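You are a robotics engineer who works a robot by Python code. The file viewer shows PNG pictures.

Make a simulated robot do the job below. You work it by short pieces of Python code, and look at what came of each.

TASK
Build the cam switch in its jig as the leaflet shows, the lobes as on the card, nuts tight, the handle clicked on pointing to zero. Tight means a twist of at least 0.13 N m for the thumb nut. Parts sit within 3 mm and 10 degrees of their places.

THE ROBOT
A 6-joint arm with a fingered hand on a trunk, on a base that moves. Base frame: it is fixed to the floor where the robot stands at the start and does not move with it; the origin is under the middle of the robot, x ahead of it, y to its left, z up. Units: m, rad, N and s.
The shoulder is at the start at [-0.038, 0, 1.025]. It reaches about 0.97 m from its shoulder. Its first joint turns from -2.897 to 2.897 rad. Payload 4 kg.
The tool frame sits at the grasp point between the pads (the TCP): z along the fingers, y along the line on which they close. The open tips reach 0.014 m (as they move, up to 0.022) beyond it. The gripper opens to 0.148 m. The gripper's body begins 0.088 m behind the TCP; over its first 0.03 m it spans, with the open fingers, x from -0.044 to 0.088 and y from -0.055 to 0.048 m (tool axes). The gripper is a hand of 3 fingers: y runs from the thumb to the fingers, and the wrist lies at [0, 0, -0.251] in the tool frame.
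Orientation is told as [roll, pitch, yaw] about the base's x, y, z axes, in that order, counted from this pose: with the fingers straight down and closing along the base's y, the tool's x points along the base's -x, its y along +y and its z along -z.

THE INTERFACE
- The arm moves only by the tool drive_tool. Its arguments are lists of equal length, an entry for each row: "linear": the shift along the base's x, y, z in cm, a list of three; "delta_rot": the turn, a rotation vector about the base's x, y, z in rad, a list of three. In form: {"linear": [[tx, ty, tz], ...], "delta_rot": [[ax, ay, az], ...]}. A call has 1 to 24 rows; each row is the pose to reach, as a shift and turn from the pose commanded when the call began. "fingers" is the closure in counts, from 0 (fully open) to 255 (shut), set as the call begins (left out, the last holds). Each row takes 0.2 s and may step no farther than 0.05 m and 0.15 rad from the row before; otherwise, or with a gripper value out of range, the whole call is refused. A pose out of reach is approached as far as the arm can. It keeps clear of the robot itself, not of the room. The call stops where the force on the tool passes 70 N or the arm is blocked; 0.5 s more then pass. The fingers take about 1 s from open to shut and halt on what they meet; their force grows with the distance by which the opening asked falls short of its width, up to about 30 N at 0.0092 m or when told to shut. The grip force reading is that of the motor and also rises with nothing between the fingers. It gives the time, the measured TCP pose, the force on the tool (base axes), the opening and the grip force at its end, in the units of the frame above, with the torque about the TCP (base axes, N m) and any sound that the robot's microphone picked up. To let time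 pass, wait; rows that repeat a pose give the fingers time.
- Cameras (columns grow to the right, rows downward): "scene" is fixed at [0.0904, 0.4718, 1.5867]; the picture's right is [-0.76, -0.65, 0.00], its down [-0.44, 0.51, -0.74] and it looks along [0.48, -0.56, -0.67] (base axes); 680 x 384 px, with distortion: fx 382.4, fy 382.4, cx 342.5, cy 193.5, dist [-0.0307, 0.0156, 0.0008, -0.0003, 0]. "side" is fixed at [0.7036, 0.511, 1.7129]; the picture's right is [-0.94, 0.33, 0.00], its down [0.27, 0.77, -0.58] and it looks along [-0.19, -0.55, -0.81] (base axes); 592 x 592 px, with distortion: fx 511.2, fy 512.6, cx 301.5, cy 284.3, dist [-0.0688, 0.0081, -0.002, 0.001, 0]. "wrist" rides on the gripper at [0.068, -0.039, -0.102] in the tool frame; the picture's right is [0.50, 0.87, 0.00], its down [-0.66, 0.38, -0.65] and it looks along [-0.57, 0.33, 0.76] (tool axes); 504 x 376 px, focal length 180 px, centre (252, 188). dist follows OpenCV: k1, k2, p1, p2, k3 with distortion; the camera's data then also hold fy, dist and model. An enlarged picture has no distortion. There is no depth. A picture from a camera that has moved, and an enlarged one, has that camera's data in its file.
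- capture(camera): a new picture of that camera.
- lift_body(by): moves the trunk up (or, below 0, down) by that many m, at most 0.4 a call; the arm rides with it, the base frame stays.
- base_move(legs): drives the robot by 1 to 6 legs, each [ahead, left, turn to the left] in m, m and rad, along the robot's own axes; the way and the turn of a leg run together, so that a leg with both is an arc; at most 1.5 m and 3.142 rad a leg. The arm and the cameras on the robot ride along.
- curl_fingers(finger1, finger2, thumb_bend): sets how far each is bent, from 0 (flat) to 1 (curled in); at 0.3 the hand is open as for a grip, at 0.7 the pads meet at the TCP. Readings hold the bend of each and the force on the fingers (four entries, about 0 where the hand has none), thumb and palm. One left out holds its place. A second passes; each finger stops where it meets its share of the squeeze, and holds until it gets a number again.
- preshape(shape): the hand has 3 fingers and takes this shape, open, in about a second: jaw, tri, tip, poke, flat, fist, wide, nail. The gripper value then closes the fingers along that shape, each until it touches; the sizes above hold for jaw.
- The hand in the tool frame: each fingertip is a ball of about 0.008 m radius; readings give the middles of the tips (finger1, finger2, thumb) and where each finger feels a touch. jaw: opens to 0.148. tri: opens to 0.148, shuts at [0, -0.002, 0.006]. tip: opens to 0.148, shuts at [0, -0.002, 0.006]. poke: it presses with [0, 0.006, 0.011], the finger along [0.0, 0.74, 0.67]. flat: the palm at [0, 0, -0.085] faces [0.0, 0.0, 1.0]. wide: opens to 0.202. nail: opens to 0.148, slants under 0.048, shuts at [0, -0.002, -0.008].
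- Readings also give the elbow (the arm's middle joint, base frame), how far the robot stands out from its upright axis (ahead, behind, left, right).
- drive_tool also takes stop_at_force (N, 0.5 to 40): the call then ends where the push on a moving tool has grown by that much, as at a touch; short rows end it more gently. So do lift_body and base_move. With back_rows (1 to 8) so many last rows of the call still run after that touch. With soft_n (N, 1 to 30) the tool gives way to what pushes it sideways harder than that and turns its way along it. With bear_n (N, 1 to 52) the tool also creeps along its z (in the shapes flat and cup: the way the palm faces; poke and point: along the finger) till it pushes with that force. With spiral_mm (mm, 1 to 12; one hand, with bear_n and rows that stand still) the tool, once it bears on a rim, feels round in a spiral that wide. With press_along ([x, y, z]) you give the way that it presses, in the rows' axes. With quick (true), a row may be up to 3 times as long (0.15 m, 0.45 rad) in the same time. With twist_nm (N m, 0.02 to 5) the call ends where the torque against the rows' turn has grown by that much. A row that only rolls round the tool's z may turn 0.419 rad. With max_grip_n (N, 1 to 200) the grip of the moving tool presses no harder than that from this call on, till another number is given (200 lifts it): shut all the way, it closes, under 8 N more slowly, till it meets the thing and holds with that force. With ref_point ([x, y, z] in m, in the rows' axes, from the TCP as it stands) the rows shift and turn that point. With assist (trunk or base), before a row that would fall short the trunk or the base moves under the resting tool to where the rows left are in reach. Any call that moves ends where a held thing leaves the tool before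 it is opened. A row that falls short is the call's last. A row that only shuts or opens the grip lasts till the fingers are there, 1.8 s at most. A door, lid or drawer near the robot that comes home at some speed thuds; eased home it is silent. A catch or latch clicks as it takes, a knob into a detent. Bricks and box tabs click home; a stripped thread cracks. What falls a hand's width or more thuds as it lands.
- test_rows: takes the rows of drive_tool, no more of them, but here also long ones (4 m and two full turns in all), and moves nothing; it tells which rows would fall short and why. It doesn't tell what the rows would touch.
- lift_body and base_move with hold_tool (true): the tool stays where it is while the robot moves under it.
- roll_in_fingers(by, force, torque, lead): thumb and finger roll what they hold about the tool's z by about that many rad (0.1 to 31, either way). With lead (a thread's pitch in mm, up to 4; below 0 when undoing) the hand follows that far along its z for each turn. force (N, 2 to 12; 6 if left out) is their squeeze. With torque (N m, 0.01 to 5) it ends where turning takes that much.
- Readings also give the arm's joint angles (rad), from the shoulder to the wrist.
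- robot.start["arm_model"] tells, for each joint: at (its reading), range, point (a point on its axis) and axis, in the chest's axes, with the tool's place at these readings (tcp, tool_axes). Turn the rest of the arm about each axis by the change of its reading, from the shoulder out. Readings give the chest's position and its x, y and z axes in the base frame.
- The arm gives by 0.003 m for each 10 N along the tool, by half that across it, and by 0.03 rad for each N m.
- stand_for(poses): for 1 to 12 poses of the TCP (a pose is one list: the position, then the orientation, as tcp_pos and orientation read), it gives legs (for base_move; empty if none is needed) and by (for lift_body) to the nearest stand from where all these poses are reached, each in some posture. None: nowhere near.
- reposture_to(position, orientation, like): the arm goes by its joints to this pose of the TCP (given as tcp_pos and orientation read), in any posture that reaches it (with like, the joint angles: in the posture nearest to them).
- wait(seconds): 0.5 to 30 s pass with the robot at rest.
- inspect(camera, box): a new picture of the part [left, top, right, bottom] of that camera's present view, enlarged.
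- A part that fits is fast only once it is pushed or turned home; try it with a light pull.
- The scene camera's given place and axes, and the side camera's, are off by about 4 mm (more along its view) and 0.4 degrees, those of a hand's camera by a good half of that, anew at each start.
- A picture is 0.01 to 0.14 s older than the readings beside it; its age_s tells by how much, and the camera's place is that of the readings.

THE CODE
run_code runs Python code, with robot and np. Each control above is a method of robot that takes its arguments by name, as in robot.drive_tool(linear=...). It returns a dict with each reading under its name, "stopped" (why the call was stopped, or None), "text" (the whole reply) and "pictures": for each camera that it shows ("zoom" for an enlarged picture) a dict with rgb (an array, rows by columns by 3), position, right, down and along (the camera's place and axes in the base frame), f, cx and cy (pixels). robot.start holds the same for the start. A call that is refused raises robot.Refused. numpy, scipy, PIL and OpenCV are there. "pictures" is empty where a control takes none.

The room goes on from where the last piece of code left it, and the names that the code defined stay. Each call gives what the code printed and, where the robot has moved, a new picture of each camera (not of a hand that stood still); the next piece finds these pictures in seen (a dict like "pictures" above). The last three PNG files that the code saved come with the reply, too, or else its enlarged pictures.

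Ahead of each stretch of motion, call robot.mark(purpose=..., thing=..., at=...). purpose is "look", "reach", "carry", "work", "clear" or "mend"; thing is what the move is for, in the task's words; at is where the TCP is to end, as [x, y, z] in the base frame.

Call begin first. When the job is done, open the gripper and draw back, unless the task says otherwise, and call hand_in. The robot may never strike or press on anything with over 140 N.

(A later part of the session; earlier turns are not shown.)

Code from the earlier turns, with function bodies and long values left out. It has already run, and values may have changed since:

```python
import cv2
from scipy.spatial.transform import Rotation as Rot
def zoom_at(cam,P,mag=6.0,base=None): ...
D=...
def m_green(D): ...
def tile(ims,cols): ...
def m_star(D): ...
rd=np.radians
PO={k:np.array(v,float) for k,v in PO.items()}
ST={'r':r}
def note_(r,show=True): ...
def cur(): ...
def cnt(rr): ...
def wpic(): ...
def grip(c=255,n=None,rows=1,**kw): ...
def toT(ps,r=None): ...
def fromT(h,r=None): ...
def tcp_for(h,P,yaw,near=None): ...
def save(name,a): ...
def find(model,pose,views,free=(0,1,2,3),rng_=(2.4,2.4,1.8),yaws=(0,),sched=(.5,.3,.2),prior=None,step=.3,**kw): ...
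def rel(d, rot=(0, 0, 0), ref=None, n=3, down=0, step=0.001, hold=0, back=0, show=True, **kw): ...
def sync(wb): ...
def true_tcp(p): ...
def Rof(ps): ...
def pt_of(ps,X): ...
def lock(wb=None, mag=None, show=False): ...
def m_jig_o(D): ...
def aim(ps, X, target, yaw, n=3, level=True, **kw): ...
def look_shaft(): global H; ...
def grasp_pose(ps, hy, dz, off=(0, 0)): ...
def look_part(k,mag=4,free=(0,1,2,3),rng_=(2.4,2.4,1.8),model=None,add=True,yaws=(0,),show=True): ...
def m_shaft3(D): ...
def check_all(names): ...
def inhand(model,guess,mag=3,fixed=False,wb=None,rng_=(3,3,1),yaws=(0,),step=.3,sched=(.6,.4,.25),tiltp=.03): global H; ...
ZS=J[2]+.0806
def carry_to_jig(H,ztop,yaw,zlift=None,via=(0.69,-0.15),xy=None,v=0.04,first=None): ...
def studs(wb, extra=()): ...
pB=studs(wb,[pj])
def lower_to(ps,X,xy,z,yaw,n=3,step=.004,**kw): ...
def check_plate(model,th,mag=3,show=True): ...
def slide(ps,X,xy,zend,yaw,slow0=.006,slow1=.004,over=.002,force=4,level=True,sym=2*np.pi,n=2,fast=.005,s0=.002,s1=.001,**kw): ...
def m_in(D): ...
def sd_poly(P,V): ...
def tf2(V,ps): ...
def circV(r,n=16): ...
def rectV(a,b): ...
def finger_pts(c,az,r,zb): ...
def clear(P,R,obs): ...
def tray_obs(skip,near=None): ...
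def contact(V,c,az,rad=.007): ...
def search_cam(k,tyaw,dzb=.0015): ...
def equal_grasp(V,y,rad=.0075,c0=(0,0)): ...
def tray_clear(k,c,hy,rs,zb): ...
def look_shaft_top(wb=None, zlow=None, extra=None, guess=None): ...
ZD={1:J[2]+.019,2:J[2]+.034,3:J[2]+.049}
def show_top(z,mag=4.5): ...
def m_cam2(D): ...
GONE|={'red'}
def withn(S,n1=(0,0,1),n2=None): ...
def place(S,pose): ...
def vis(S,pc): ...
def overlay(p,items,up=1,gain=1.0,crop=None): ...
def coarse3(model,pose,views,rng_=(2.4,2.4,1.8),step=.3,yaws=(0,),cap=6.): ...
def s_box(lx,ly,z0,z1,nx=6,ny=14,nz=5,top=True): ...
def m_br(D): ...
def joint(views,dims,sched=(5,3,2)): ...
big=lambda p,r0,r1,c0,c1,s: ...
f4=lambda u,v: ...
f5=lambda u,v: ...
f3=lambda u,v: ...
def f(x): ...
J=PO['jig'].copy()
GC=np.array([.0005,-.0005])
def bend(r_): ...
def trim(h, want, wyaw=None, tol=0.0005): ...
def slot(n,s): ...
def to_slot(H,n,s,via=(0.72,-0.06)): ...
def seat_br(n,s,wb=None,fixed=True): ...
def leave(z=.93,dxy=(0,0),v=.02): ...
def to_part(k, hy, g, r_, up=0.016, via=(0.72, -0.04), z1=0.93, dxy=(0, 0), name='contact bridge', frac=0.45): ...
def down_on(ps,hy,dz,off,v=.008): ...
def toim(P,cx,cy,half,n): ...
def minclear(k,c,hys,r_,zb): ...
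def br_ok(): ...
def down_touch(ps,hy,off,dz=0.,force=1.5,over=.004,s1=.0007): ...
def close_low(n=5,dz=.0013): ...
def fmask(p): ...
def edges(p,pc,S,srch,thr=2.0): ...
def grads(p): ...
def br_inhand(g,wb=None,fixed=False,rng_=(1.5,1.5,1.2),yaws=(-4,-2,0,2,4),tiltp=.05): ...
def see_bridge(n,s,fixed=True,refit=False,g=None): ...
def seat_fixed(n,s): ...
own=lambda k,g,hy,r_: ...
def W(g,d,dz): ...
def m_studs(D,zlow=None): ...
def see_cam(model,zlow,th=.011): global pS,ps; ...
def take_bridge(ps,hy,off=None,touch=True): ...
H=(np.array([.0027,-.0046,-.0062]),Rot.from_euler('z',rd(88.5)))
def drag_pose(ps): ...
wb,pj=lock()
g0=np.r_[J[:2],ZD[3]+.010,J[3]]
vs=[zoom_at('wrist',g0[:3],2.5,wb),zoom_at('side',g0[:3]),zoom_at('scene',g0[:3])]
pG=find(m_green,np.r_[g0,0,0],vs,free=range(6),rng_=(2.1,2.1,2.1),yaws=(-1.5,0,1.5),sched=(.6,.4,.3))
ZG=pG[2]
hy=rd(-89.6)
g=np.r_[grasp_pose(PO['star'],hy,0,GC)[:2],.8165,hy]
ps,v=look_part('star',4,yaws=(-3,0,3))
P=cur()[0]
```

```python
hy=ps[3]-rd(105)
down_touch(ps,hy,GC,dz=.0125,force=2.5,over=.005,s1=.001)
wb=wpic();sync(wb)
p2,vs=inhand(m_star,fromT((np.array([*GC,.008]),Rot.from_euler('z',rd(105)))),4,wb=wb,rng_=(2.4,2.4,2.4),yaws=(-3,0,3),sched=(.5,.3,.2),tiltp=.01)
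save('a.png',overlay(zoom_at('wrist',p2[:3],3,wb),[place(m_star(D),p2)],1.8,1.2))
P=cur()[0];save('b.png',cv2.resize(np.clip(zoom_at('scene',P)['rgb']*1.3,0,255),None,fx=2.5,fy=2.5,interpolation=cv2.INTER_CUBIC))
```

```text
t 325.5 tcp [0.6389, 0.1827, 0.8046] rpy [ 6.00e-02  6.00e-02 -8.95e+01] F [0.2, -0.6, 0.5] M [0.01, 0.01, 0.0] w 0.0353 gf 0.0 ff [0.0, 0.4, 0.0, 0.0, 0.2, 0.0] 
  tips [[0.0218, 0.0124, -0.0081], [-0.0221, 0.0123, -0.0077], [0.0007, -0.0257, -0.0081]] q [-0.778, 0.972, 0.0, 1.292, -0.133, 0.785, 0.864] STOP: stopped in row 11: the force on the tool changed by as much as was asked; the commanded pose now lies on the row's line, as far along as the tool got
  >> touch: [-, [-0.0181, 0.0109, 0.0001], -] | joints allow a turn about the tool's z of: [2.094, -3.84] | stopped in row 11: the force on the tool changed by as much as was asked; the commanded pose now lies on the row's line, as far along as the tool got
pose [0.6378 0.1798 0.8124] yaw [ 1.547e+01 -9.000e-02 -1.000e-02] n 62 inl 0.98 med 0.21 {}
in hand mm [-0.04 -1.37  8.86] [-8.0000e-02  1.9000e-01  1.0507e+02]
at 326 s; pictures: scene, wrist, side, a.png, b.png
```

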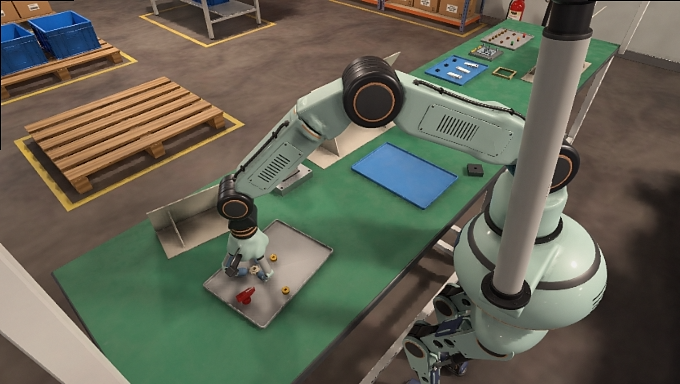

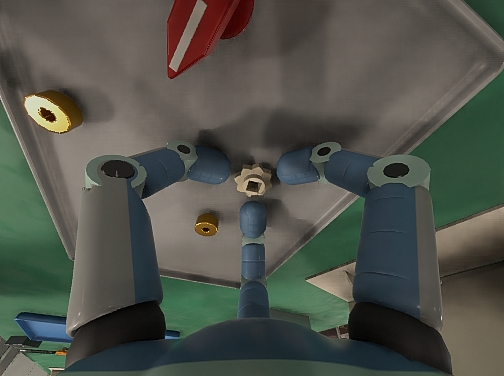

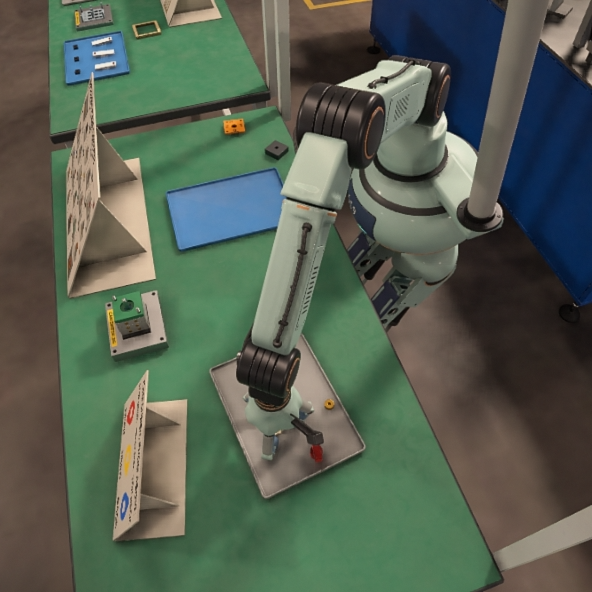

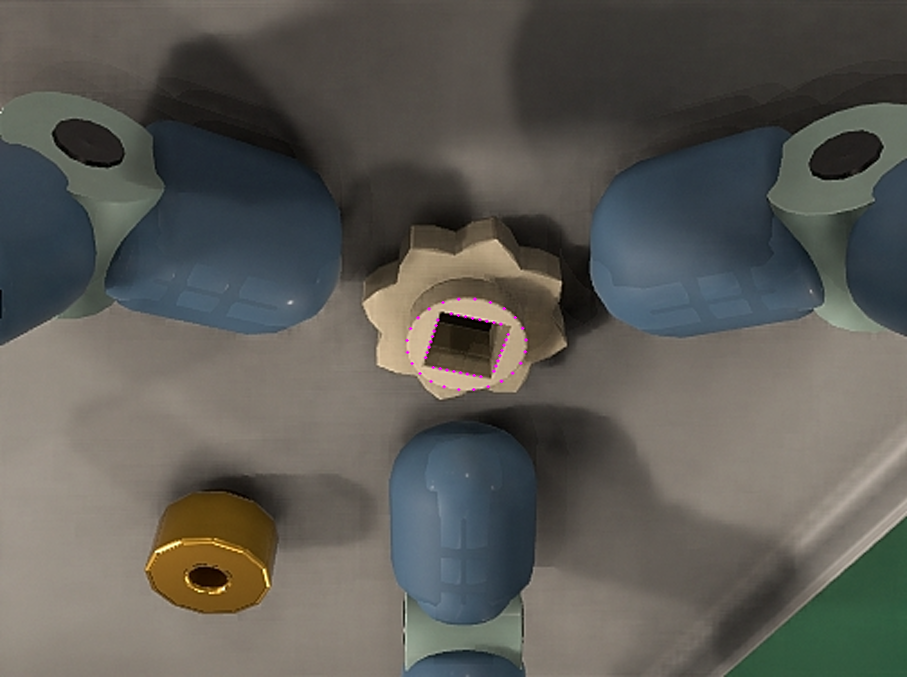

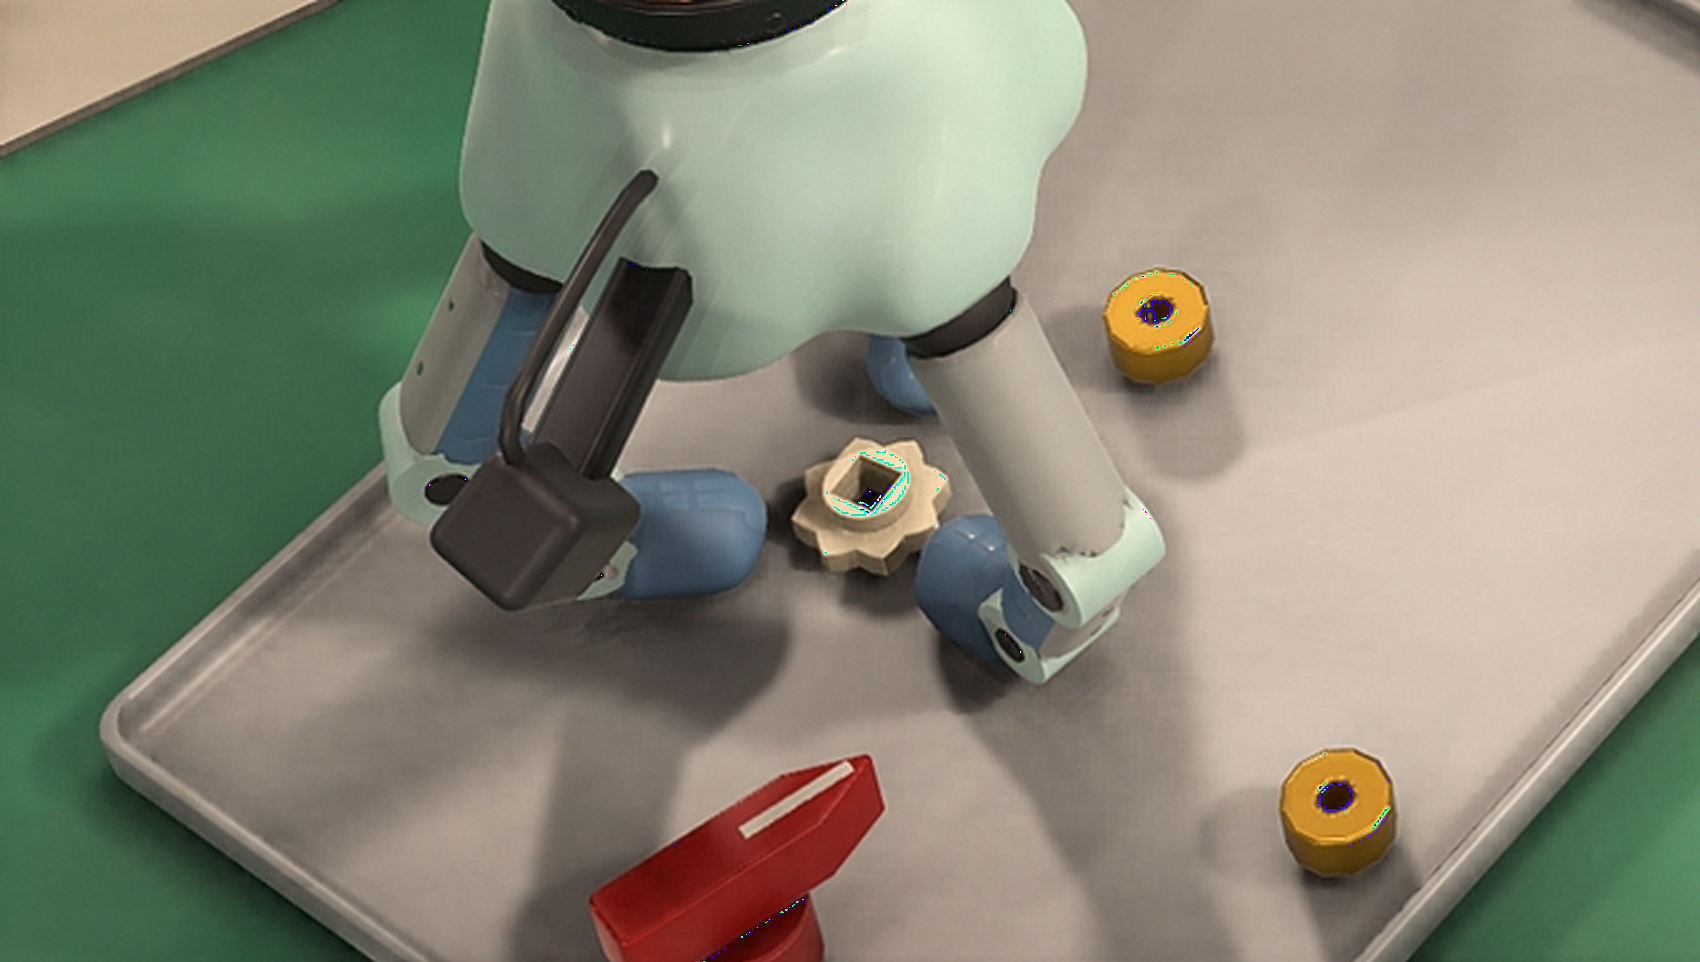

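```python
import inspect as _ins
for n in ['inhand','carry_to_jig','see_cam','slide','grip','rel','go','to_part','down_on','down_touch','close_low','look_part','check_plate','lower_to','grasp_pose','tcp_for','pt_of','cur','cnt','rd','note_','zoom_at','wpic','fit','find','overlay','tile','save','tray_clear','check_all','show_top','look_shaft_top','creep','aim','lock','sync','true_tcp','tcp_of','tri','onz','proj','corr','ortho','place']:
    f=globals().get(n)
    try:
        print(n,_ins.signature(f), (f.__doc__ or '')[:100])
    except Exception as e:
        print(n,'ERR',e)
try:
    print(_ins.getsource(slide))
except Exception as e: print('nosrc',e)
print(cur(), H, PO.keys(), GONE)
```

```text
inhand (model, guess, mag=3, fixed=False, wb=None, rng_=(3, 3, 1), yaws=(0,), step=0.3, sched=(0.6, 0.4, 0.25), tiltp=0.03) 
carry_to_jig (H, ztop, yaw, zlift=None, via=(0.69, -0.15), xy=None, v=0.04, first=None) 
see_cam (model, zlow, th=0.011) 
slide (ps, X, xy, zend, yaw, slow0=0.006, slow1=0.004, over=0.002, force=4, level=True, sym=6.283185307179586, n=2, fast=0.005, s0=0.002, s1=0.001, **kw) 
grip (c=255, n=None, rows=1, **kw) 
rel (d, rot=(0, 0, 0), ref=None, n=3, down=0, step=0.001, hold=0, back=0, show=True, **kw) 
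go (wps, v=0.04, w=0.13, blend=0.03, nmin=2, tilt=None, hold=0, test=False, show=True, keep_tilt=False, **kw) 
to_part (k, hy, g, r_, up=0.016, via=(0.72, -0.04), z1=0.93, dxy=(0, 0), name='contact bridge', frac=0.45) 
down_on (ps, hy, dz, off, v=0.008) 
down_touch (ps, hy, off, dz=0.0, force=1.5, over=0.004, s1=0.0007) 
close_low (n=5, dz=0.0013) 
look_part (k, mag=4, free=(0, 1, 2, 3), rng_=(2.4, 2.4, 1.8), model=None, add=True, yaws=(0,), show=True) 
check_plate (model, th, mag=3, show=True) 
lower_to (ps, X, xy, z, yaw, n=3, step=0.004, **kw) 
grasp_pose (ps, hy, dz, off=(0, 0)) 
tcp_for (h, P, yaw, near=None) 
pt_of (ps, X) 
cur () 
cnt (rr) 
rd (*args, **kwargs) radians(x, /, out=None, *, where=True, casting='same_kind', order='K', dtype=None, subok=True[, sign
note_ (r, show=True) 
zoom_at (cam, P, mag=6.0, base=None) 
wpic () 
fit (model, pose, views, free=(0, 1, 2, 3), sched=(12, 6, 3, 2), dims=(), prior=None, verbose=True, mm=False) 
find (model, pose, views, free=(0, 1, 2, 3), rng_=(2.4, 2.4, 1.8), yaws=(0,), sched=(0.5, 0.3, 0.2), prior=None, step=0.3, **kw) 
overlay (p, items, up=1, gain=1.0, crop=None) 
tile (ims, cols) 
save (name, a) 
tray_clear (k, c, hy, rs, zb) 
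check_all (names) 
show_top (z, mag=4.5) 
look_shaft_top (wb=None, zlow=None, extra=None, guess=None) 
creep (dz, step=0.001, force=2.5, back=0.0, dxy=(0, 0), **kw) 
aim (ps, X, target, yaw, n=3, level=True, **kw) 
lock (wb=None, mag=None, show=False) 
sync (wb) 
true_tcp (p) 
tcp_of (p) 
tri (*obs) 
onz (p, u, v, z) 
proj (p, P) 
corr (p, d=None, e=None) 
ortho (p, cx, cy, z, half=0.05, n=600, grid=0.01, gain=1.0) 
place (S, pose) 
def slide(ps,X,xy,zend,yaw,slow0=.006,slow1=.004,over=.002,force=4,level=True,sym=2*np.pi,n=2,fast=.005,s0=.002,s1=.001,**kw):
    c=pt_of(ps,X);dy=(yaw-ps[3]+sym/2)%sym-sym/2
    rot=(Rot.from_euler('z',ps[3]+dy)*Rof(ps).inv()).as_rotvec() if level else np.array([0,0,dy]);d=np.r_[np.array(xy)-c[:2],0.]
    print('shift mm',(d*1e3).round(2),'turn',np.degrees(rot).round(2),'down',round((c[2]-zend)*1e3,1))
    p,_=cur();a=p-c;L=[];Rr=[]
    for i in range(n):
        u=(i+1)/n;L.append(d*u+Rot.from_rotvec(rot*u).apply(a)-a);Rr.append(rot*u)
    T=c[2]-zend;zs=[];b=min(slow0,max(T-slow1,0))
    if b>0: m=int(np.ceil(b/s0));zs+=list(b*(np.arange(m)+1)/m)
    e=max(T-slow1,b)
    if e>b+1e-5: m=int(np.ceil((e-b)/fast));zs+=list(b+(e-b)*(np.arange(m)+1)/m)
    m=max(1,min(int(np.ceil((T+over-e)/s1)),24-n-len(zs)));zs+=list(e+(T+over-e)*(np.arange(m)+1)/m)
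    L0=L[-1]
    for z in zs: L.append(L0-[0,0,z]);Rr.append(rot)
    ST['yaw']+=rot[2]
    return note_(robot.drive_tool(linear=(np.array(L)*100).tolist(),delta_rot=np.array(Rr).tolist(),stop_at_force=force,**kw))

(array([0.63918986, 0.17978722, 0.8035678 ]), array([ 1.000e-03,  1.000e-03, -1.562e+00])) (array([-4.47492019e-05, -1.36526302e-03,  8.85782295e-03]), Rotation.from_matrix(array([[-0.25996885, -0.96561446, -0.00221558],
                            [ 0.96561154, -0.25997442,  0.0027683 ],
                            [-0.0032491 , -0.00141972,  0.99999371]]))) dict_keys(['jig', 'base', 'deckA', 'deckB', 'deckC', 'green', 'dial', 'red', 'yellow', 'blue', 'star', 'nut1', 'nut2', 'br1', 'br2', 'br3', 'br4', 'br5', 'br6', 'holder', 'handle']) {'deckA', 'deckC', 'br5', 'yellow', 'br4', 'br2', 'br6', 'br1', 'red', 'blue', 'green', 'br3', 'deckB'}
at 326 s; pictures: none, as the robot has not moved
```

```python
print(D)
wb=wpic();v=zoom_at('wrist',p2[:3],3,wb)
save('a.png',tile([cv2.resize(wb['rgb'],None,fx=1.6,fy=1.6),cv2.resize(v['rgb'],None,fx=1.6,fy=1.6)],2))
print(ST['r']['fingertips'],ST['r']['contact_force'],ST['r']['finger forces'])
```

```text
{'jx': 0.11, 'jy': 0.13, 'px': 0.057, 'py': 0.071, 'pd': 0.005914007514374607, 'jh': 0.008342743173355802, 'bx': 0.056, 'by': 0.07, 'bh': 0.0063040944848016915, 'w': 0.056, 'cr': 0.014802712152380375, 'ho': 0.021, 'hr': 0.0030839611093801053, 'so': 0.021, 'sx': 0.008873405343758902, 'sy': 0.0249063550459926, 'gr': 0.014038639432761117, 'dr': 0.008006088979460008, 'brl': 0.023, 'brw': 0.007, 'bro': 0.008, 'brr': 0.00205, 'sq': 0.008571584247089151, 'camr': 0.00948404196474136, 'nr': 0.008847544094929358, 'nh': 0.0028624336172230263, 'str': 0.007122237210215166, 'tipr': 0.0015, 'studh': 0.068, 'box': 0.0471, 'boy': 0.0571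, 'bor': 0.00415, 'boz': 0.0006, 'hw': 0.046271868848323364, 'st': 0.0045, 'sc': 0.003, 'sw': 0.008, 'colr': 0.0058, 'colz': 0.0785, 'sl': 0.101, 'cd': 0.012, 'sd': 0.011, 'dq': 0.012, 'bw': 0.008, 'bl': 0.024, 'zb1': 0.00145, 'zb2': 0.0088, 'bdz': 0.0008}
[[0.0218, 0.0124, -0.0081], [-0.0221, 0.0123, -0.0077], [0.0007, -0.0257, -0.0081]] [0.2, -0.6, 0.5] [0.0, 0.4, 0.0, 0.0, 0.2, 0.0]
at 326 s; pictures: a.png
```

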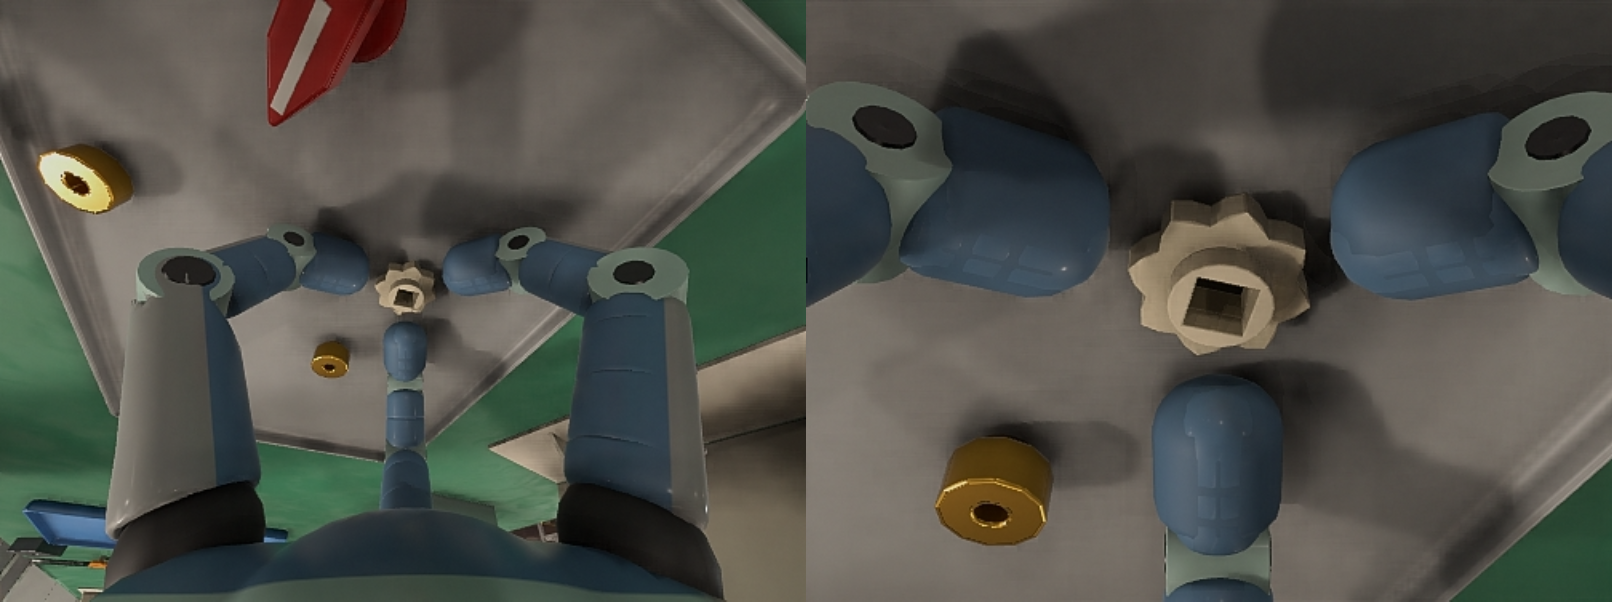

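```python
robot.mark(purpose='reach',thing='star wheel',at=[0.639,0.180,0.804])
r=grip(255,5,rows=1,bear_n=3)
wb=wpic();ps,vs=inhand(m_star,fromT(H),4,wb=wb,rng_=(3,3,2),yaws=(-10,-5,0,5,10))
save('a.png',tile([overlay(vs[0],[place(m_star(D),ps)],2,1.4)],1))
```

```text
t 326.8 tcp [0.6384, 0.1823, 0.8022] rpy [ 1.70e-01  6.00e-02 -8.95e+01] F [-0.3, 1.0, 1.7] M [0.04, 0.0, 0.04] w 0.0225 gf 4.8 ff [3.8, 2.8, 0.1, 0.1, 2.8, 0.0] 
  tips [[0.0151, 0.0071, -0.0088], [-0.0147, 0.0097, -0.0094], [-0.0003, -0.0184, -0.0091]] q [-0.778, 0.974, 0.0, 1.29, -0.134, 0.784, 0.864] STOP: None
  >> touch: [[0.0111, 0.005, -0.0056], [-0.0095, 0.0065, -0.0055], [-0.0002, -0.0124, -0.0057]] | joints allow a turn about the tool's z of: [2.094, -3.84]
pose [0.6384 0.1803 0.813 ] yaw [16.35 -0.2  -0.17] n 62 inl 1.0 med 0.28 {}
in hand mm [ 0.6  -2.1  10.05] [-2.6000e-01  3.0000e-02  1.0605e+02]
at 327 s; pictures: scene, wrist, side, a.png
```

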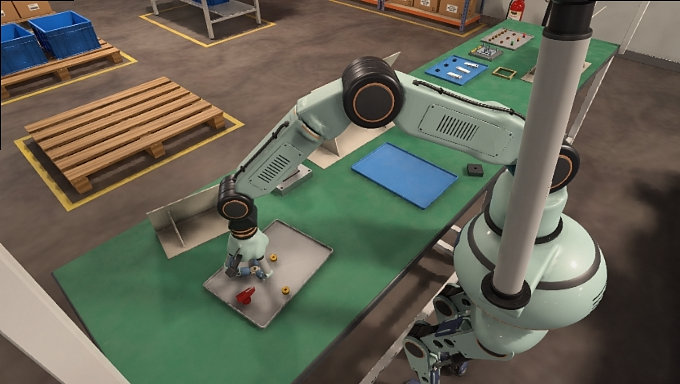

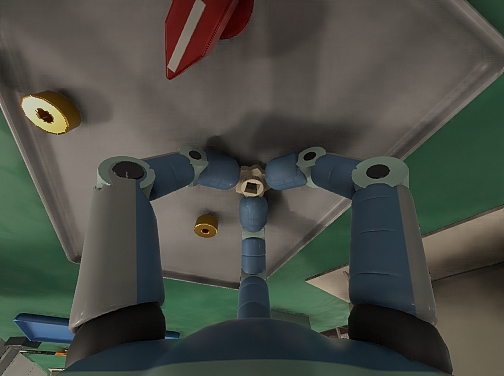

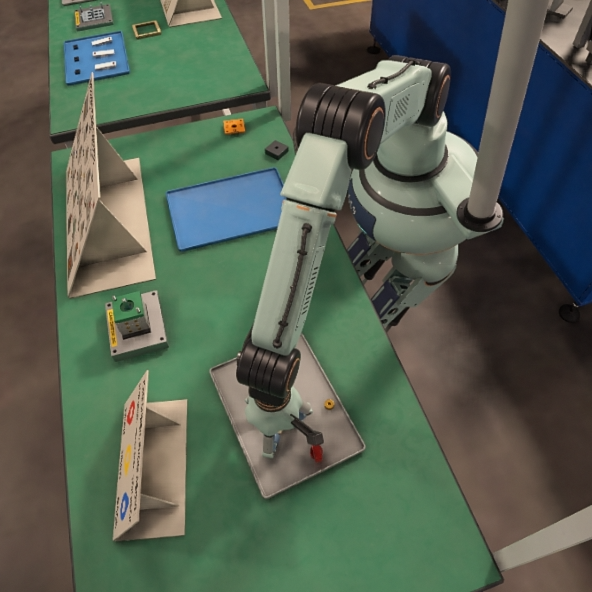

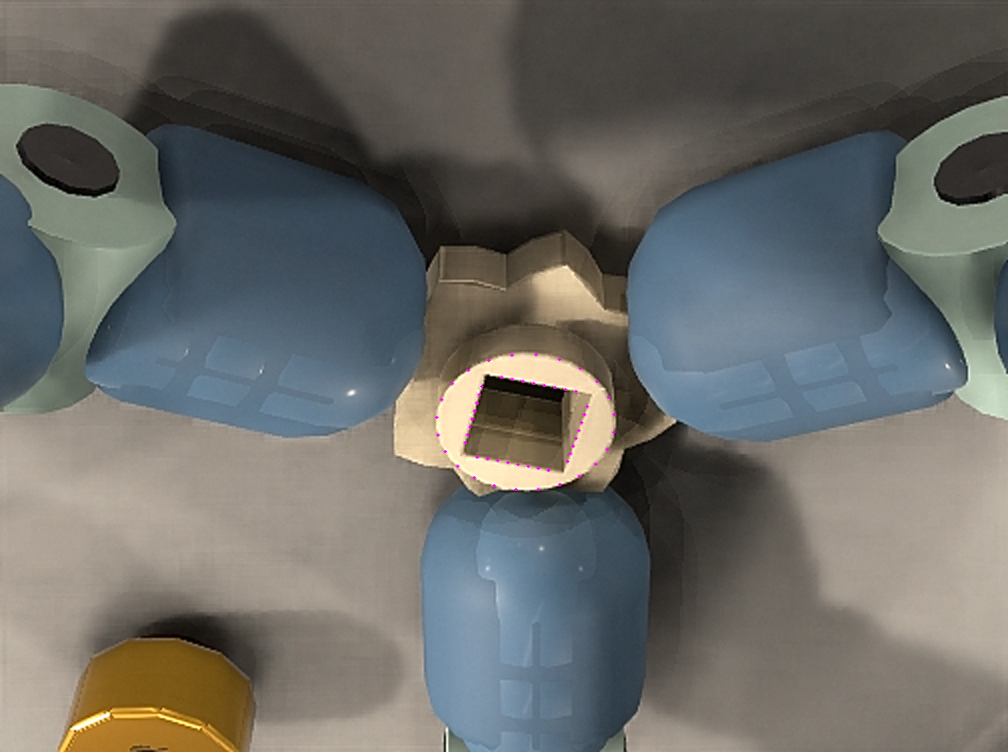

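```python
H0=H
robot.mark(purpose='carry',thing='star wheel',at=[float(J[0]),float(J[1]),0.912])
r=note_(robot.drive_tool(linear=[[0,0,.3],[0,0,.9],[0,0,1.7],[0,0,2.5]],delta_rot=[[0,0,0]]*4))
wb=wpic();ps,vs=inhand(m_star,fromT(H),4,wb=wb,rng_=(3,3,2),yaws=(-10,-5,0,5,10))
save('a.png',tile([overlay(vs[0],[place(m_star(D),ps)],2,1.4)],1))
```

```text
t 328.1 tcp [0.6377, 0.1813, 0.827] rpy [ 1.70e-01  6.00e-02 -8.95e+01] F [0.3, -0.5, -0.5] M [0.0, -0.01, 0.0] w 0.0204 gf 4.8 ff [3.4, 2.9, 0.0, 0.0, 3.1, 0.0] 
  tips [[0.0151, 0.0071, -0.0088], [-0.0153, 0.0075, -0.0086], [-0.0003, -0.0184, -0.0091]] q [-0.782, 0.929, 0.0, 1.304, -0.131, 0.815, 0.862] STOP: None
  >> touch: [[0.0108, 0.0053, -0.0025], [-0.0095, 0.0061, -0.0019], [0.0005, -0.0138, -0.0015]] | joints allow a turn about the tool's z of: [2.094, -3.84]
pose [0.6378 0.1798 0.8352] yaw [17.1  -0.66 -0.43] n 62 inl 1.0 med 0.16 {}
in hand mm [ 0.84 -2.05  7.24] [-7.900e-01  1.000e-02  1.068e+02]
at 328 s; pictures: scene, wrist, side, a.png
```

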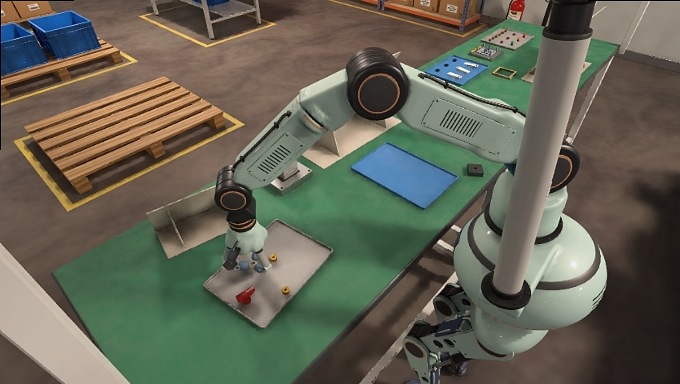

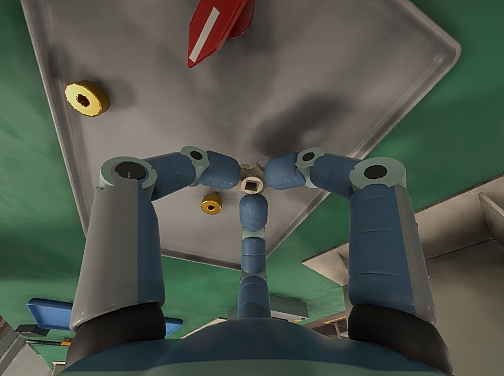

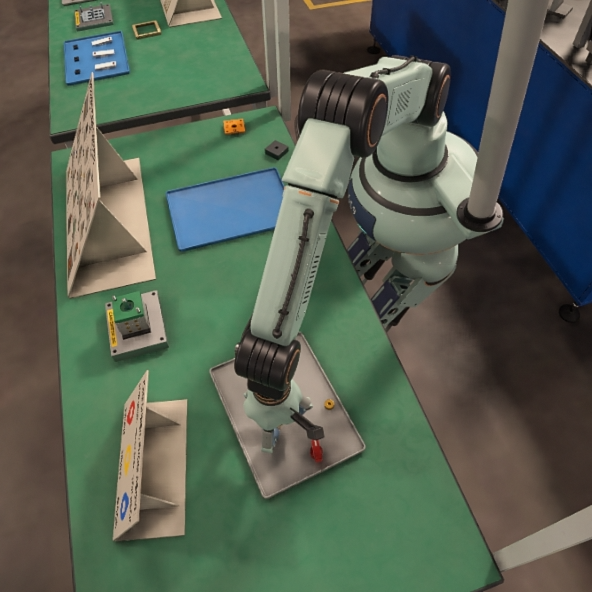

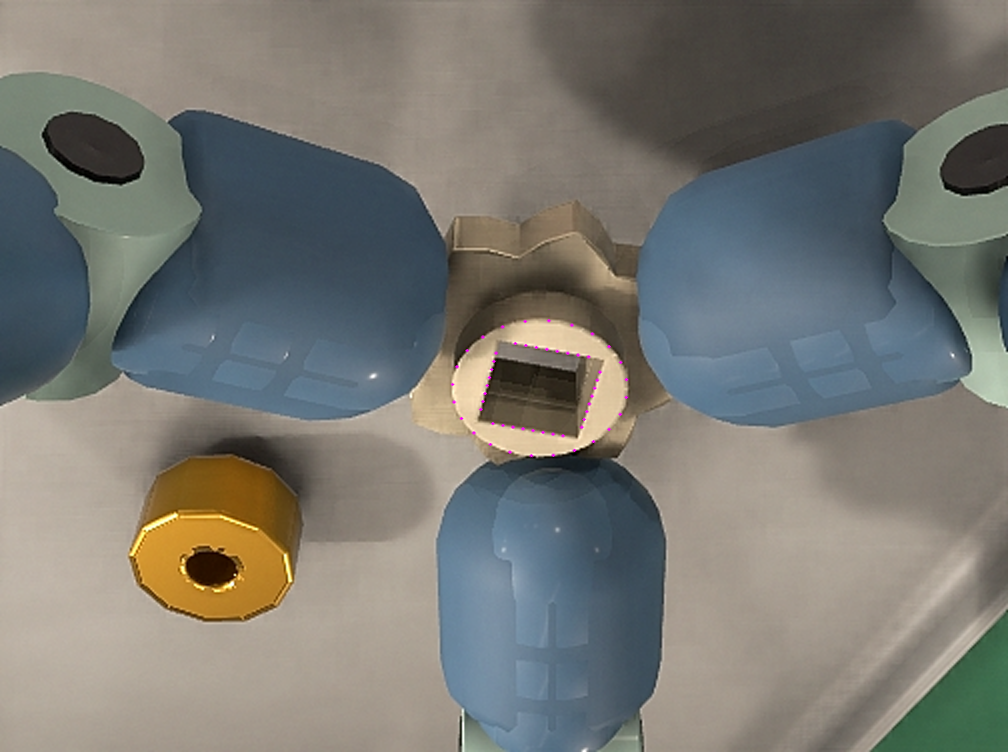

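```python
GONE.add('star')
wb=wpic();ps,vs=inhand(m_star,fromT(H),4,wb=wb,rng_=(1,1,1))
yw=J[3];tg=tcp_for(H,[J[0],J[1],ZS+.0093+.006],yw);print(tg,np.degrees(tg[3]))
robot.mark(purpose='carry',thing='star wheel',at=[float(x) for x in tg[:3]])
r=carry_to_jig(H,ZS+.0093+.006,yw,via=(0.72,-0.04),v=.035)
see_cam(m_star,ZG+.002,th=.0093)
```

```text
pose [0.6347 0.1837 0.8379] yaw [16.08 -0.68  3.95] n 45 inl 0.67 med 0.84 {}
in hand mm [-3.15 -5.06  9.88] [  0.4    4.21 105.8 ]
[ 0.85016885 -0.12364819  0.91170981 -1.87369015] -107.3545375305653
t 331.6 tcp [0.8517, -0.1229, 0.9122] rpy [  -0.17   -0.17 -107.72] F [-0.1, -0.8, 0.3] M [0.0, -0.02, -0.04] w 0.0203 gf 5.1 ff [3.0, 2.8, 0.0, 0.0, 4.0, 0.0] 
  tips [[0.0151, 0.0074, -0.0086], [-0.0153, 0.0075, -0.0086], [-0.0004, -0.0194, -0.0083]] q [-0.202, 0.888, 0.0, 1.03, -0.031, 1.096, 0.529] STOP: None
  >> touch: [[0.0107, 0.0038, -0.0016], [-0.0098, 0.006, -0.0024], [0.0008, -0.0144, -0.0004]] | joints allow a turn about the tool's z of: [2.443, -3.491]
lock [ 0.12 -0.31  0.16  0.11  0.01 -0.51] n 86 / 144
pose [ 0.8496 -0.1211  0.923 ] yaw [-3.29  1.74  1.86] n 110 inl 0.69 med 0.9 {}
in hand mm [-1.8  -4.03 10.42] [  1.7    1.82 104.53]
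shaft top - jig mm [-0.26  0.05] yaw -0.46
bottom - shaft top [ 3.33 -1.73  7.44] -1.3
at 332 s; pictures: scene, wrist, side, a.png, b.png
```

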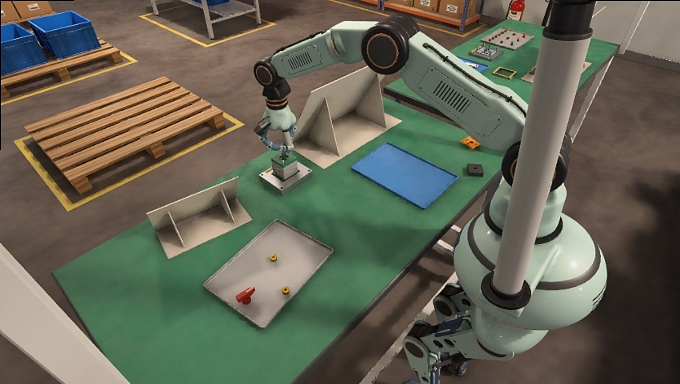

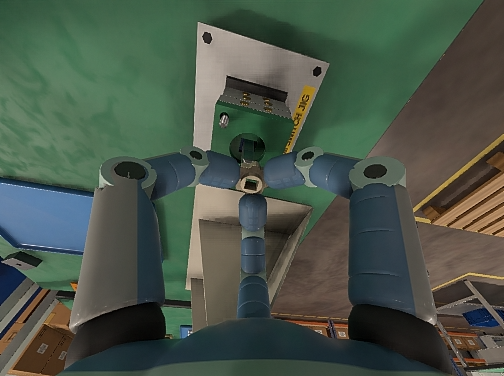

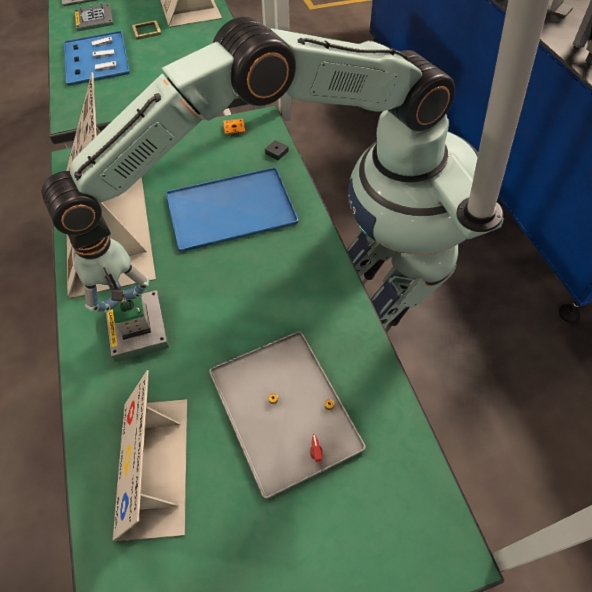

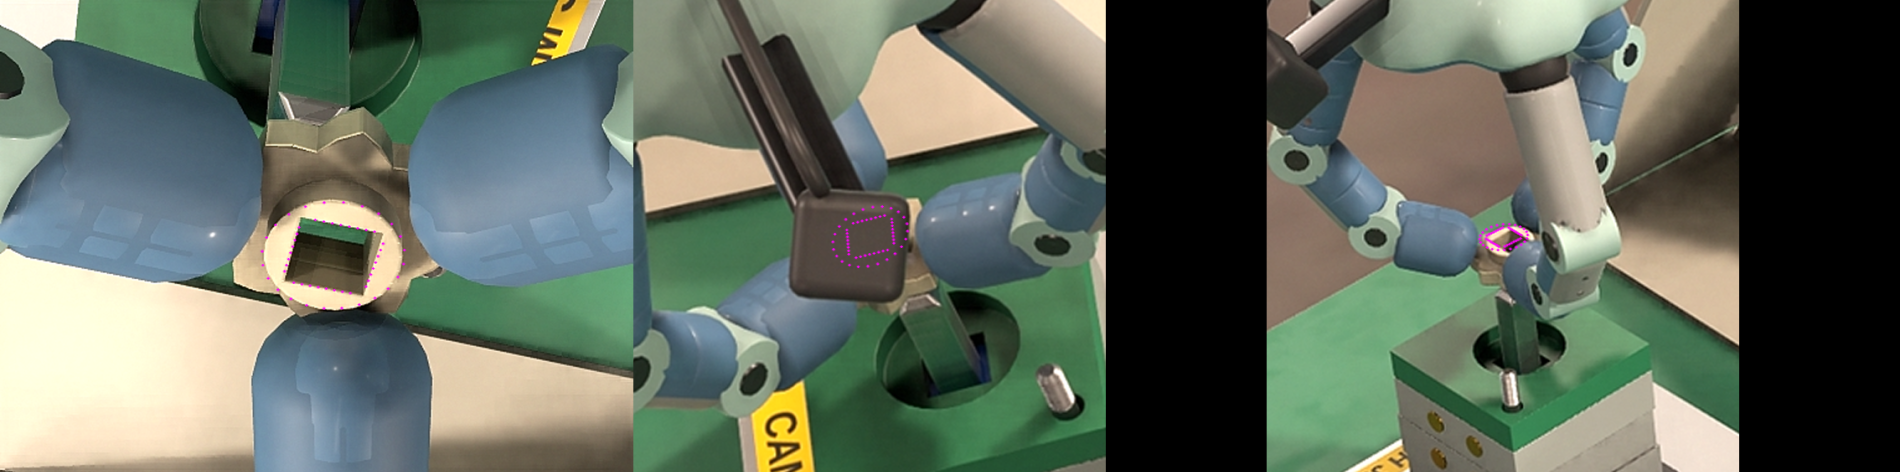

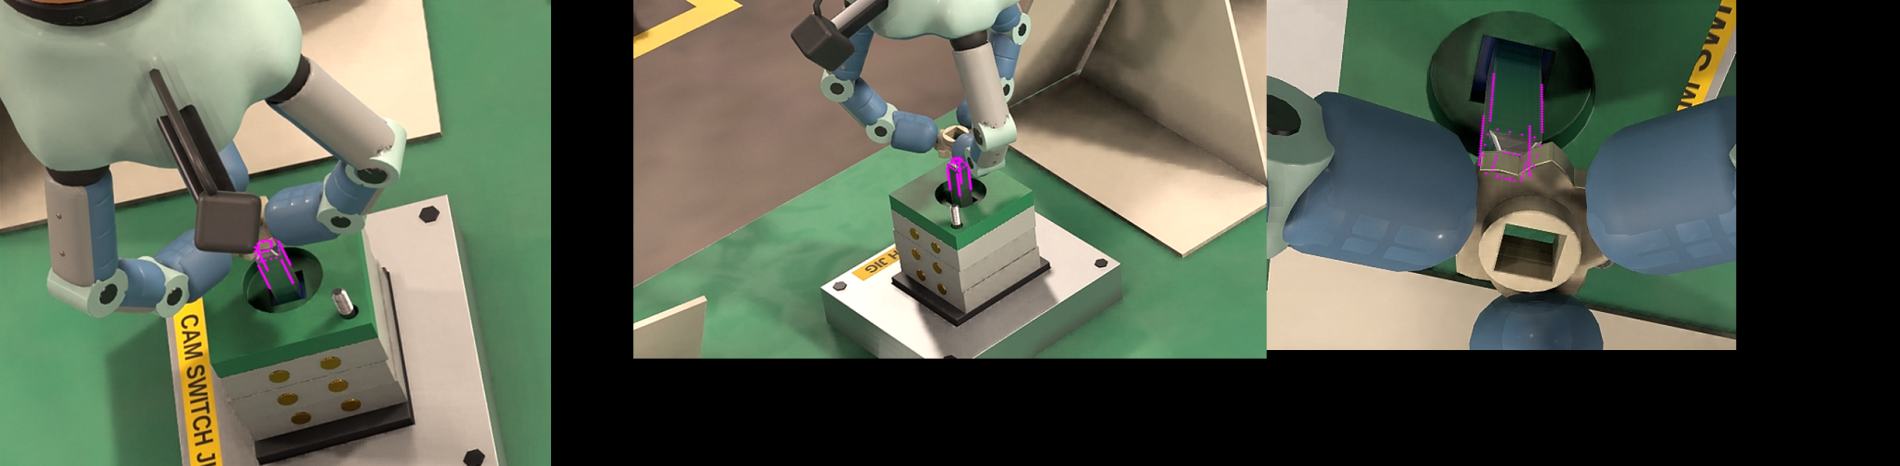

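```python
Hg=(np.array([.00084,-.00205,.00724]),Rot.from_euler('xyz',np.radians([-.79,0,106.8])))
wb,pj=lock()
g=fromT(Hg,true_tcp(wb))
vw=zoom_at('wrist',g[:3],5,wb);vc=zoom_at('scene',g[:3])
ps1=find(m_star,g,[vw],free=range(6),rng_=(1.5,1.5,1.5),yaws=(-3,0,3),prior=[1,1,.003,1,.03,.03]);h1=toT(ps1,true_tcp(wb));print((h1[0]*1e3).round(2),np.degrees(h1[1].as_euler('xyz')).round(2))
ps=find(m_star,ps1,[vw,vc],free=range(6),rng_=(1.2,1.2,1.2),yaws=(0,),prior=[1,1,.003,1,.03,.03]);H=toT(ps,true_tcp(wb));print((H[0]*1e3).round(2),np.degrees(H[1].as_euler('xyz')).round(2))
pS,ims=look_shaft_top(wb,ZG+.002)
print('bottom - shaft top',((pt_of(ps,[0,0,-.0093])-pS[:3])*1e3).round(2),np.degrees(ps[3]-pS[3]).round(1))
save('a.png',tile([overlay(vw,[place(m_star(D),ps)],2,1.3),overlay(vc,[place(m_star(D),ps)],4,1.3,752)],2))
```

```text
lock [ 0.12 -0.31  0.16  0.12  0.02 -0.5 ] n 86 / 144
pose [ 0.8502 -0.1238  0.9196] yaw [-0.85 -1.45 -1.31] n 62 inl 0.95 med 0.27 {}
[ 0.65 -2.67  7.01] [ -1.36  -1.47 106.95]
pose [ 0.8502 -0.1238  0.9197] yaw [-0.89 -1.27 -1.16] n 118 inl 0.91 med 0.38 {}
[ 0.57 -2.72  7.14] [ -1.19  -1.32 106.91]
shaft top - jig mm [-0.25  0.06] yaw -0.44
bottom - shaft top [ 4.34 -4.89  4.15] 1.1
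at 332 s; pictures: a.png
```

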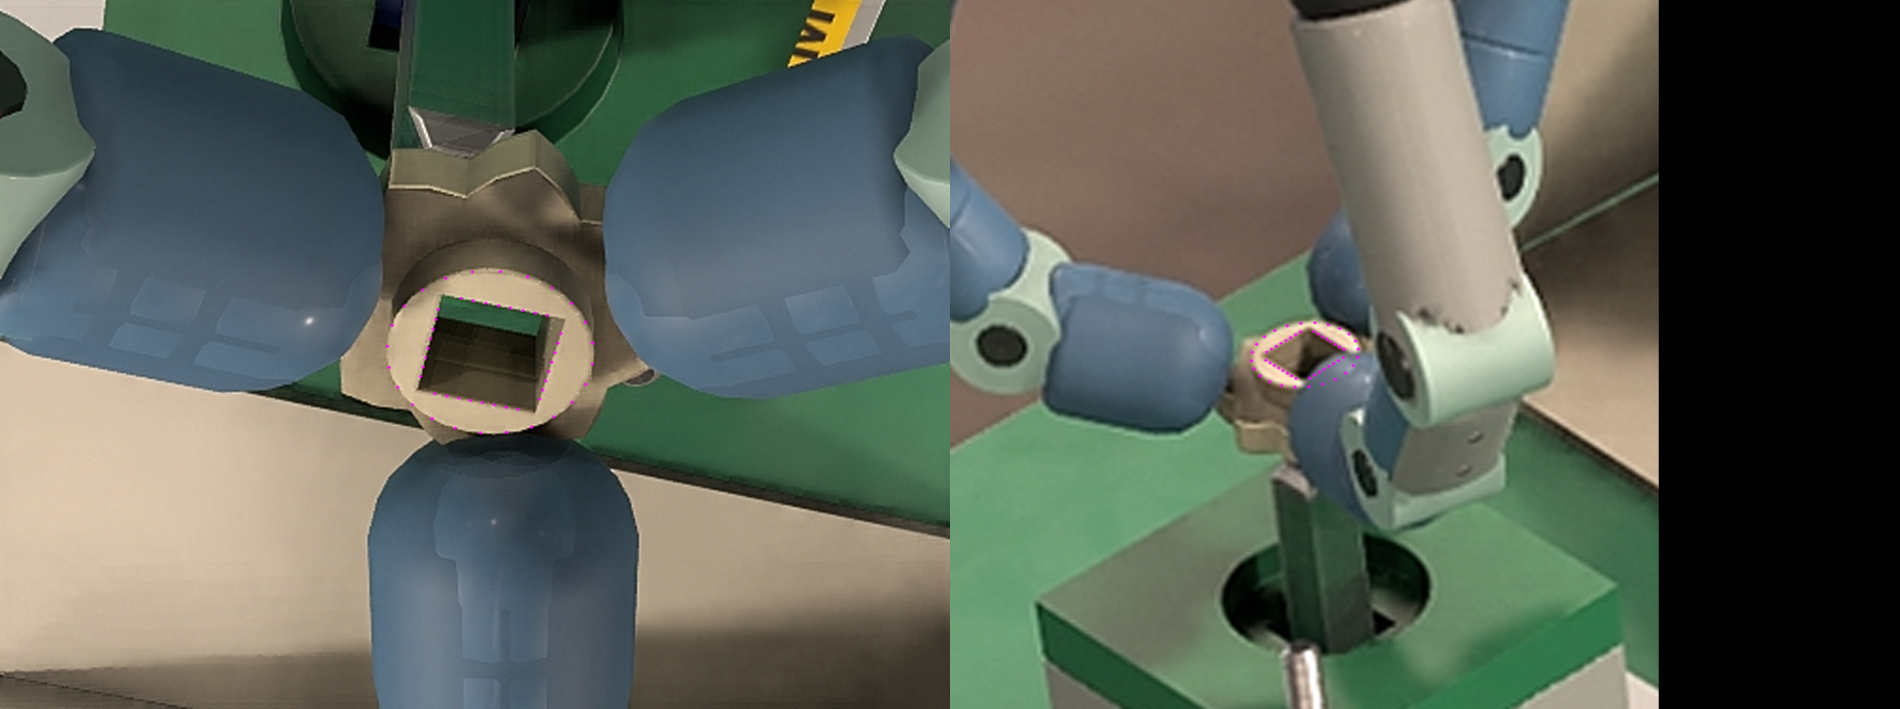

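```python
robot.mark(purpose='carry',thing='star wheel',at=[float(J[0]),float(J[1]),0.886])
r=aim(ps,[0,0,-.0093],[pS[0],pS[1],ZS+.002],pS[3],n=3,level=False,stop_at_force=3)
def see_star():
    global ps,H,pS
    wb,pj=lock();g=fromT(H,true_tcp(wb))
    vw=zoom_at('wrist',g[:3],5,wb);vc=zoom_at('scene',g[:3])
    ps=find(m_star,g,[vw,vc],free=range(6),rng_=(1.5,1.5,1.5),yaws=(-3,0,3),prior=[1,1,.003,1,.03,.03]);H=toT(ps,true_tcp(wb));print((H[0]*1e3).round(2),np.degrees(H[1].as_euler('xyz')).round(2))
    print('bottom - shaft top',((pt_of(ps,[0,0,-.0093])-pS[:3])*1e3).round(2),np.degrees(ps[3]-pS[3]).round(1))
    save('a.png',tile([overlay(vw,[place(m_star(D),ps)],2,1.3),overlay(vc,[place(m_star(D),ps)],4,1.3,752)],2))
see_star()
```

```text
shift mm [-4.34  4.89 -2.15] turn deg [ 0.    0.   -1.11]
t 332.6 tcp [0.8458, -0.1186, 0.9092] rpy [  -0.11   -0.17 -108.8 ] F [-0.4, 0.0, -0.5] M [0.02, 0.0, 0.01] w 0.0198 gf 5.5 ff [2.5, 2.4, 0.0, 0.1, 3.5, 0.0] 
  tips [[0.0151, 0.0085, -0.0089], [-0.0153, 0.007, -0.0084], [-0.0004, -0.0194, -0.0083]] q [-0.211, 0.881, 0.0, 1.054, -0.035, 1.08, 0.557] STOP: None
  >> touch: [[0.0116, 0.0045, -0.0017], [-0.0104, 0.0058, -0.0013], [0.0014, -0.0135, -0.0015]] | joints allow a turn about the tool's z of: [2.443, -3.491]
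lock [ 1.000e+00 -1.280e+00  8.800e-01  1.067e+01 -1.000e-02 -4.800e-01] n 90 / 144
pose [ 0.8457 -0.1199  0.9172] yaw [-2.37  1.63 -0.83] n 112 inl 0.92 med 0.57 {}
[ 0.66 -2.68  7.21] [  1.3   -0.84 106.44]
bottom - shaft top [-0.18 -0.51  1.58] -0.4
at 333 s; pictures: scene, wrist, side, a.png
```

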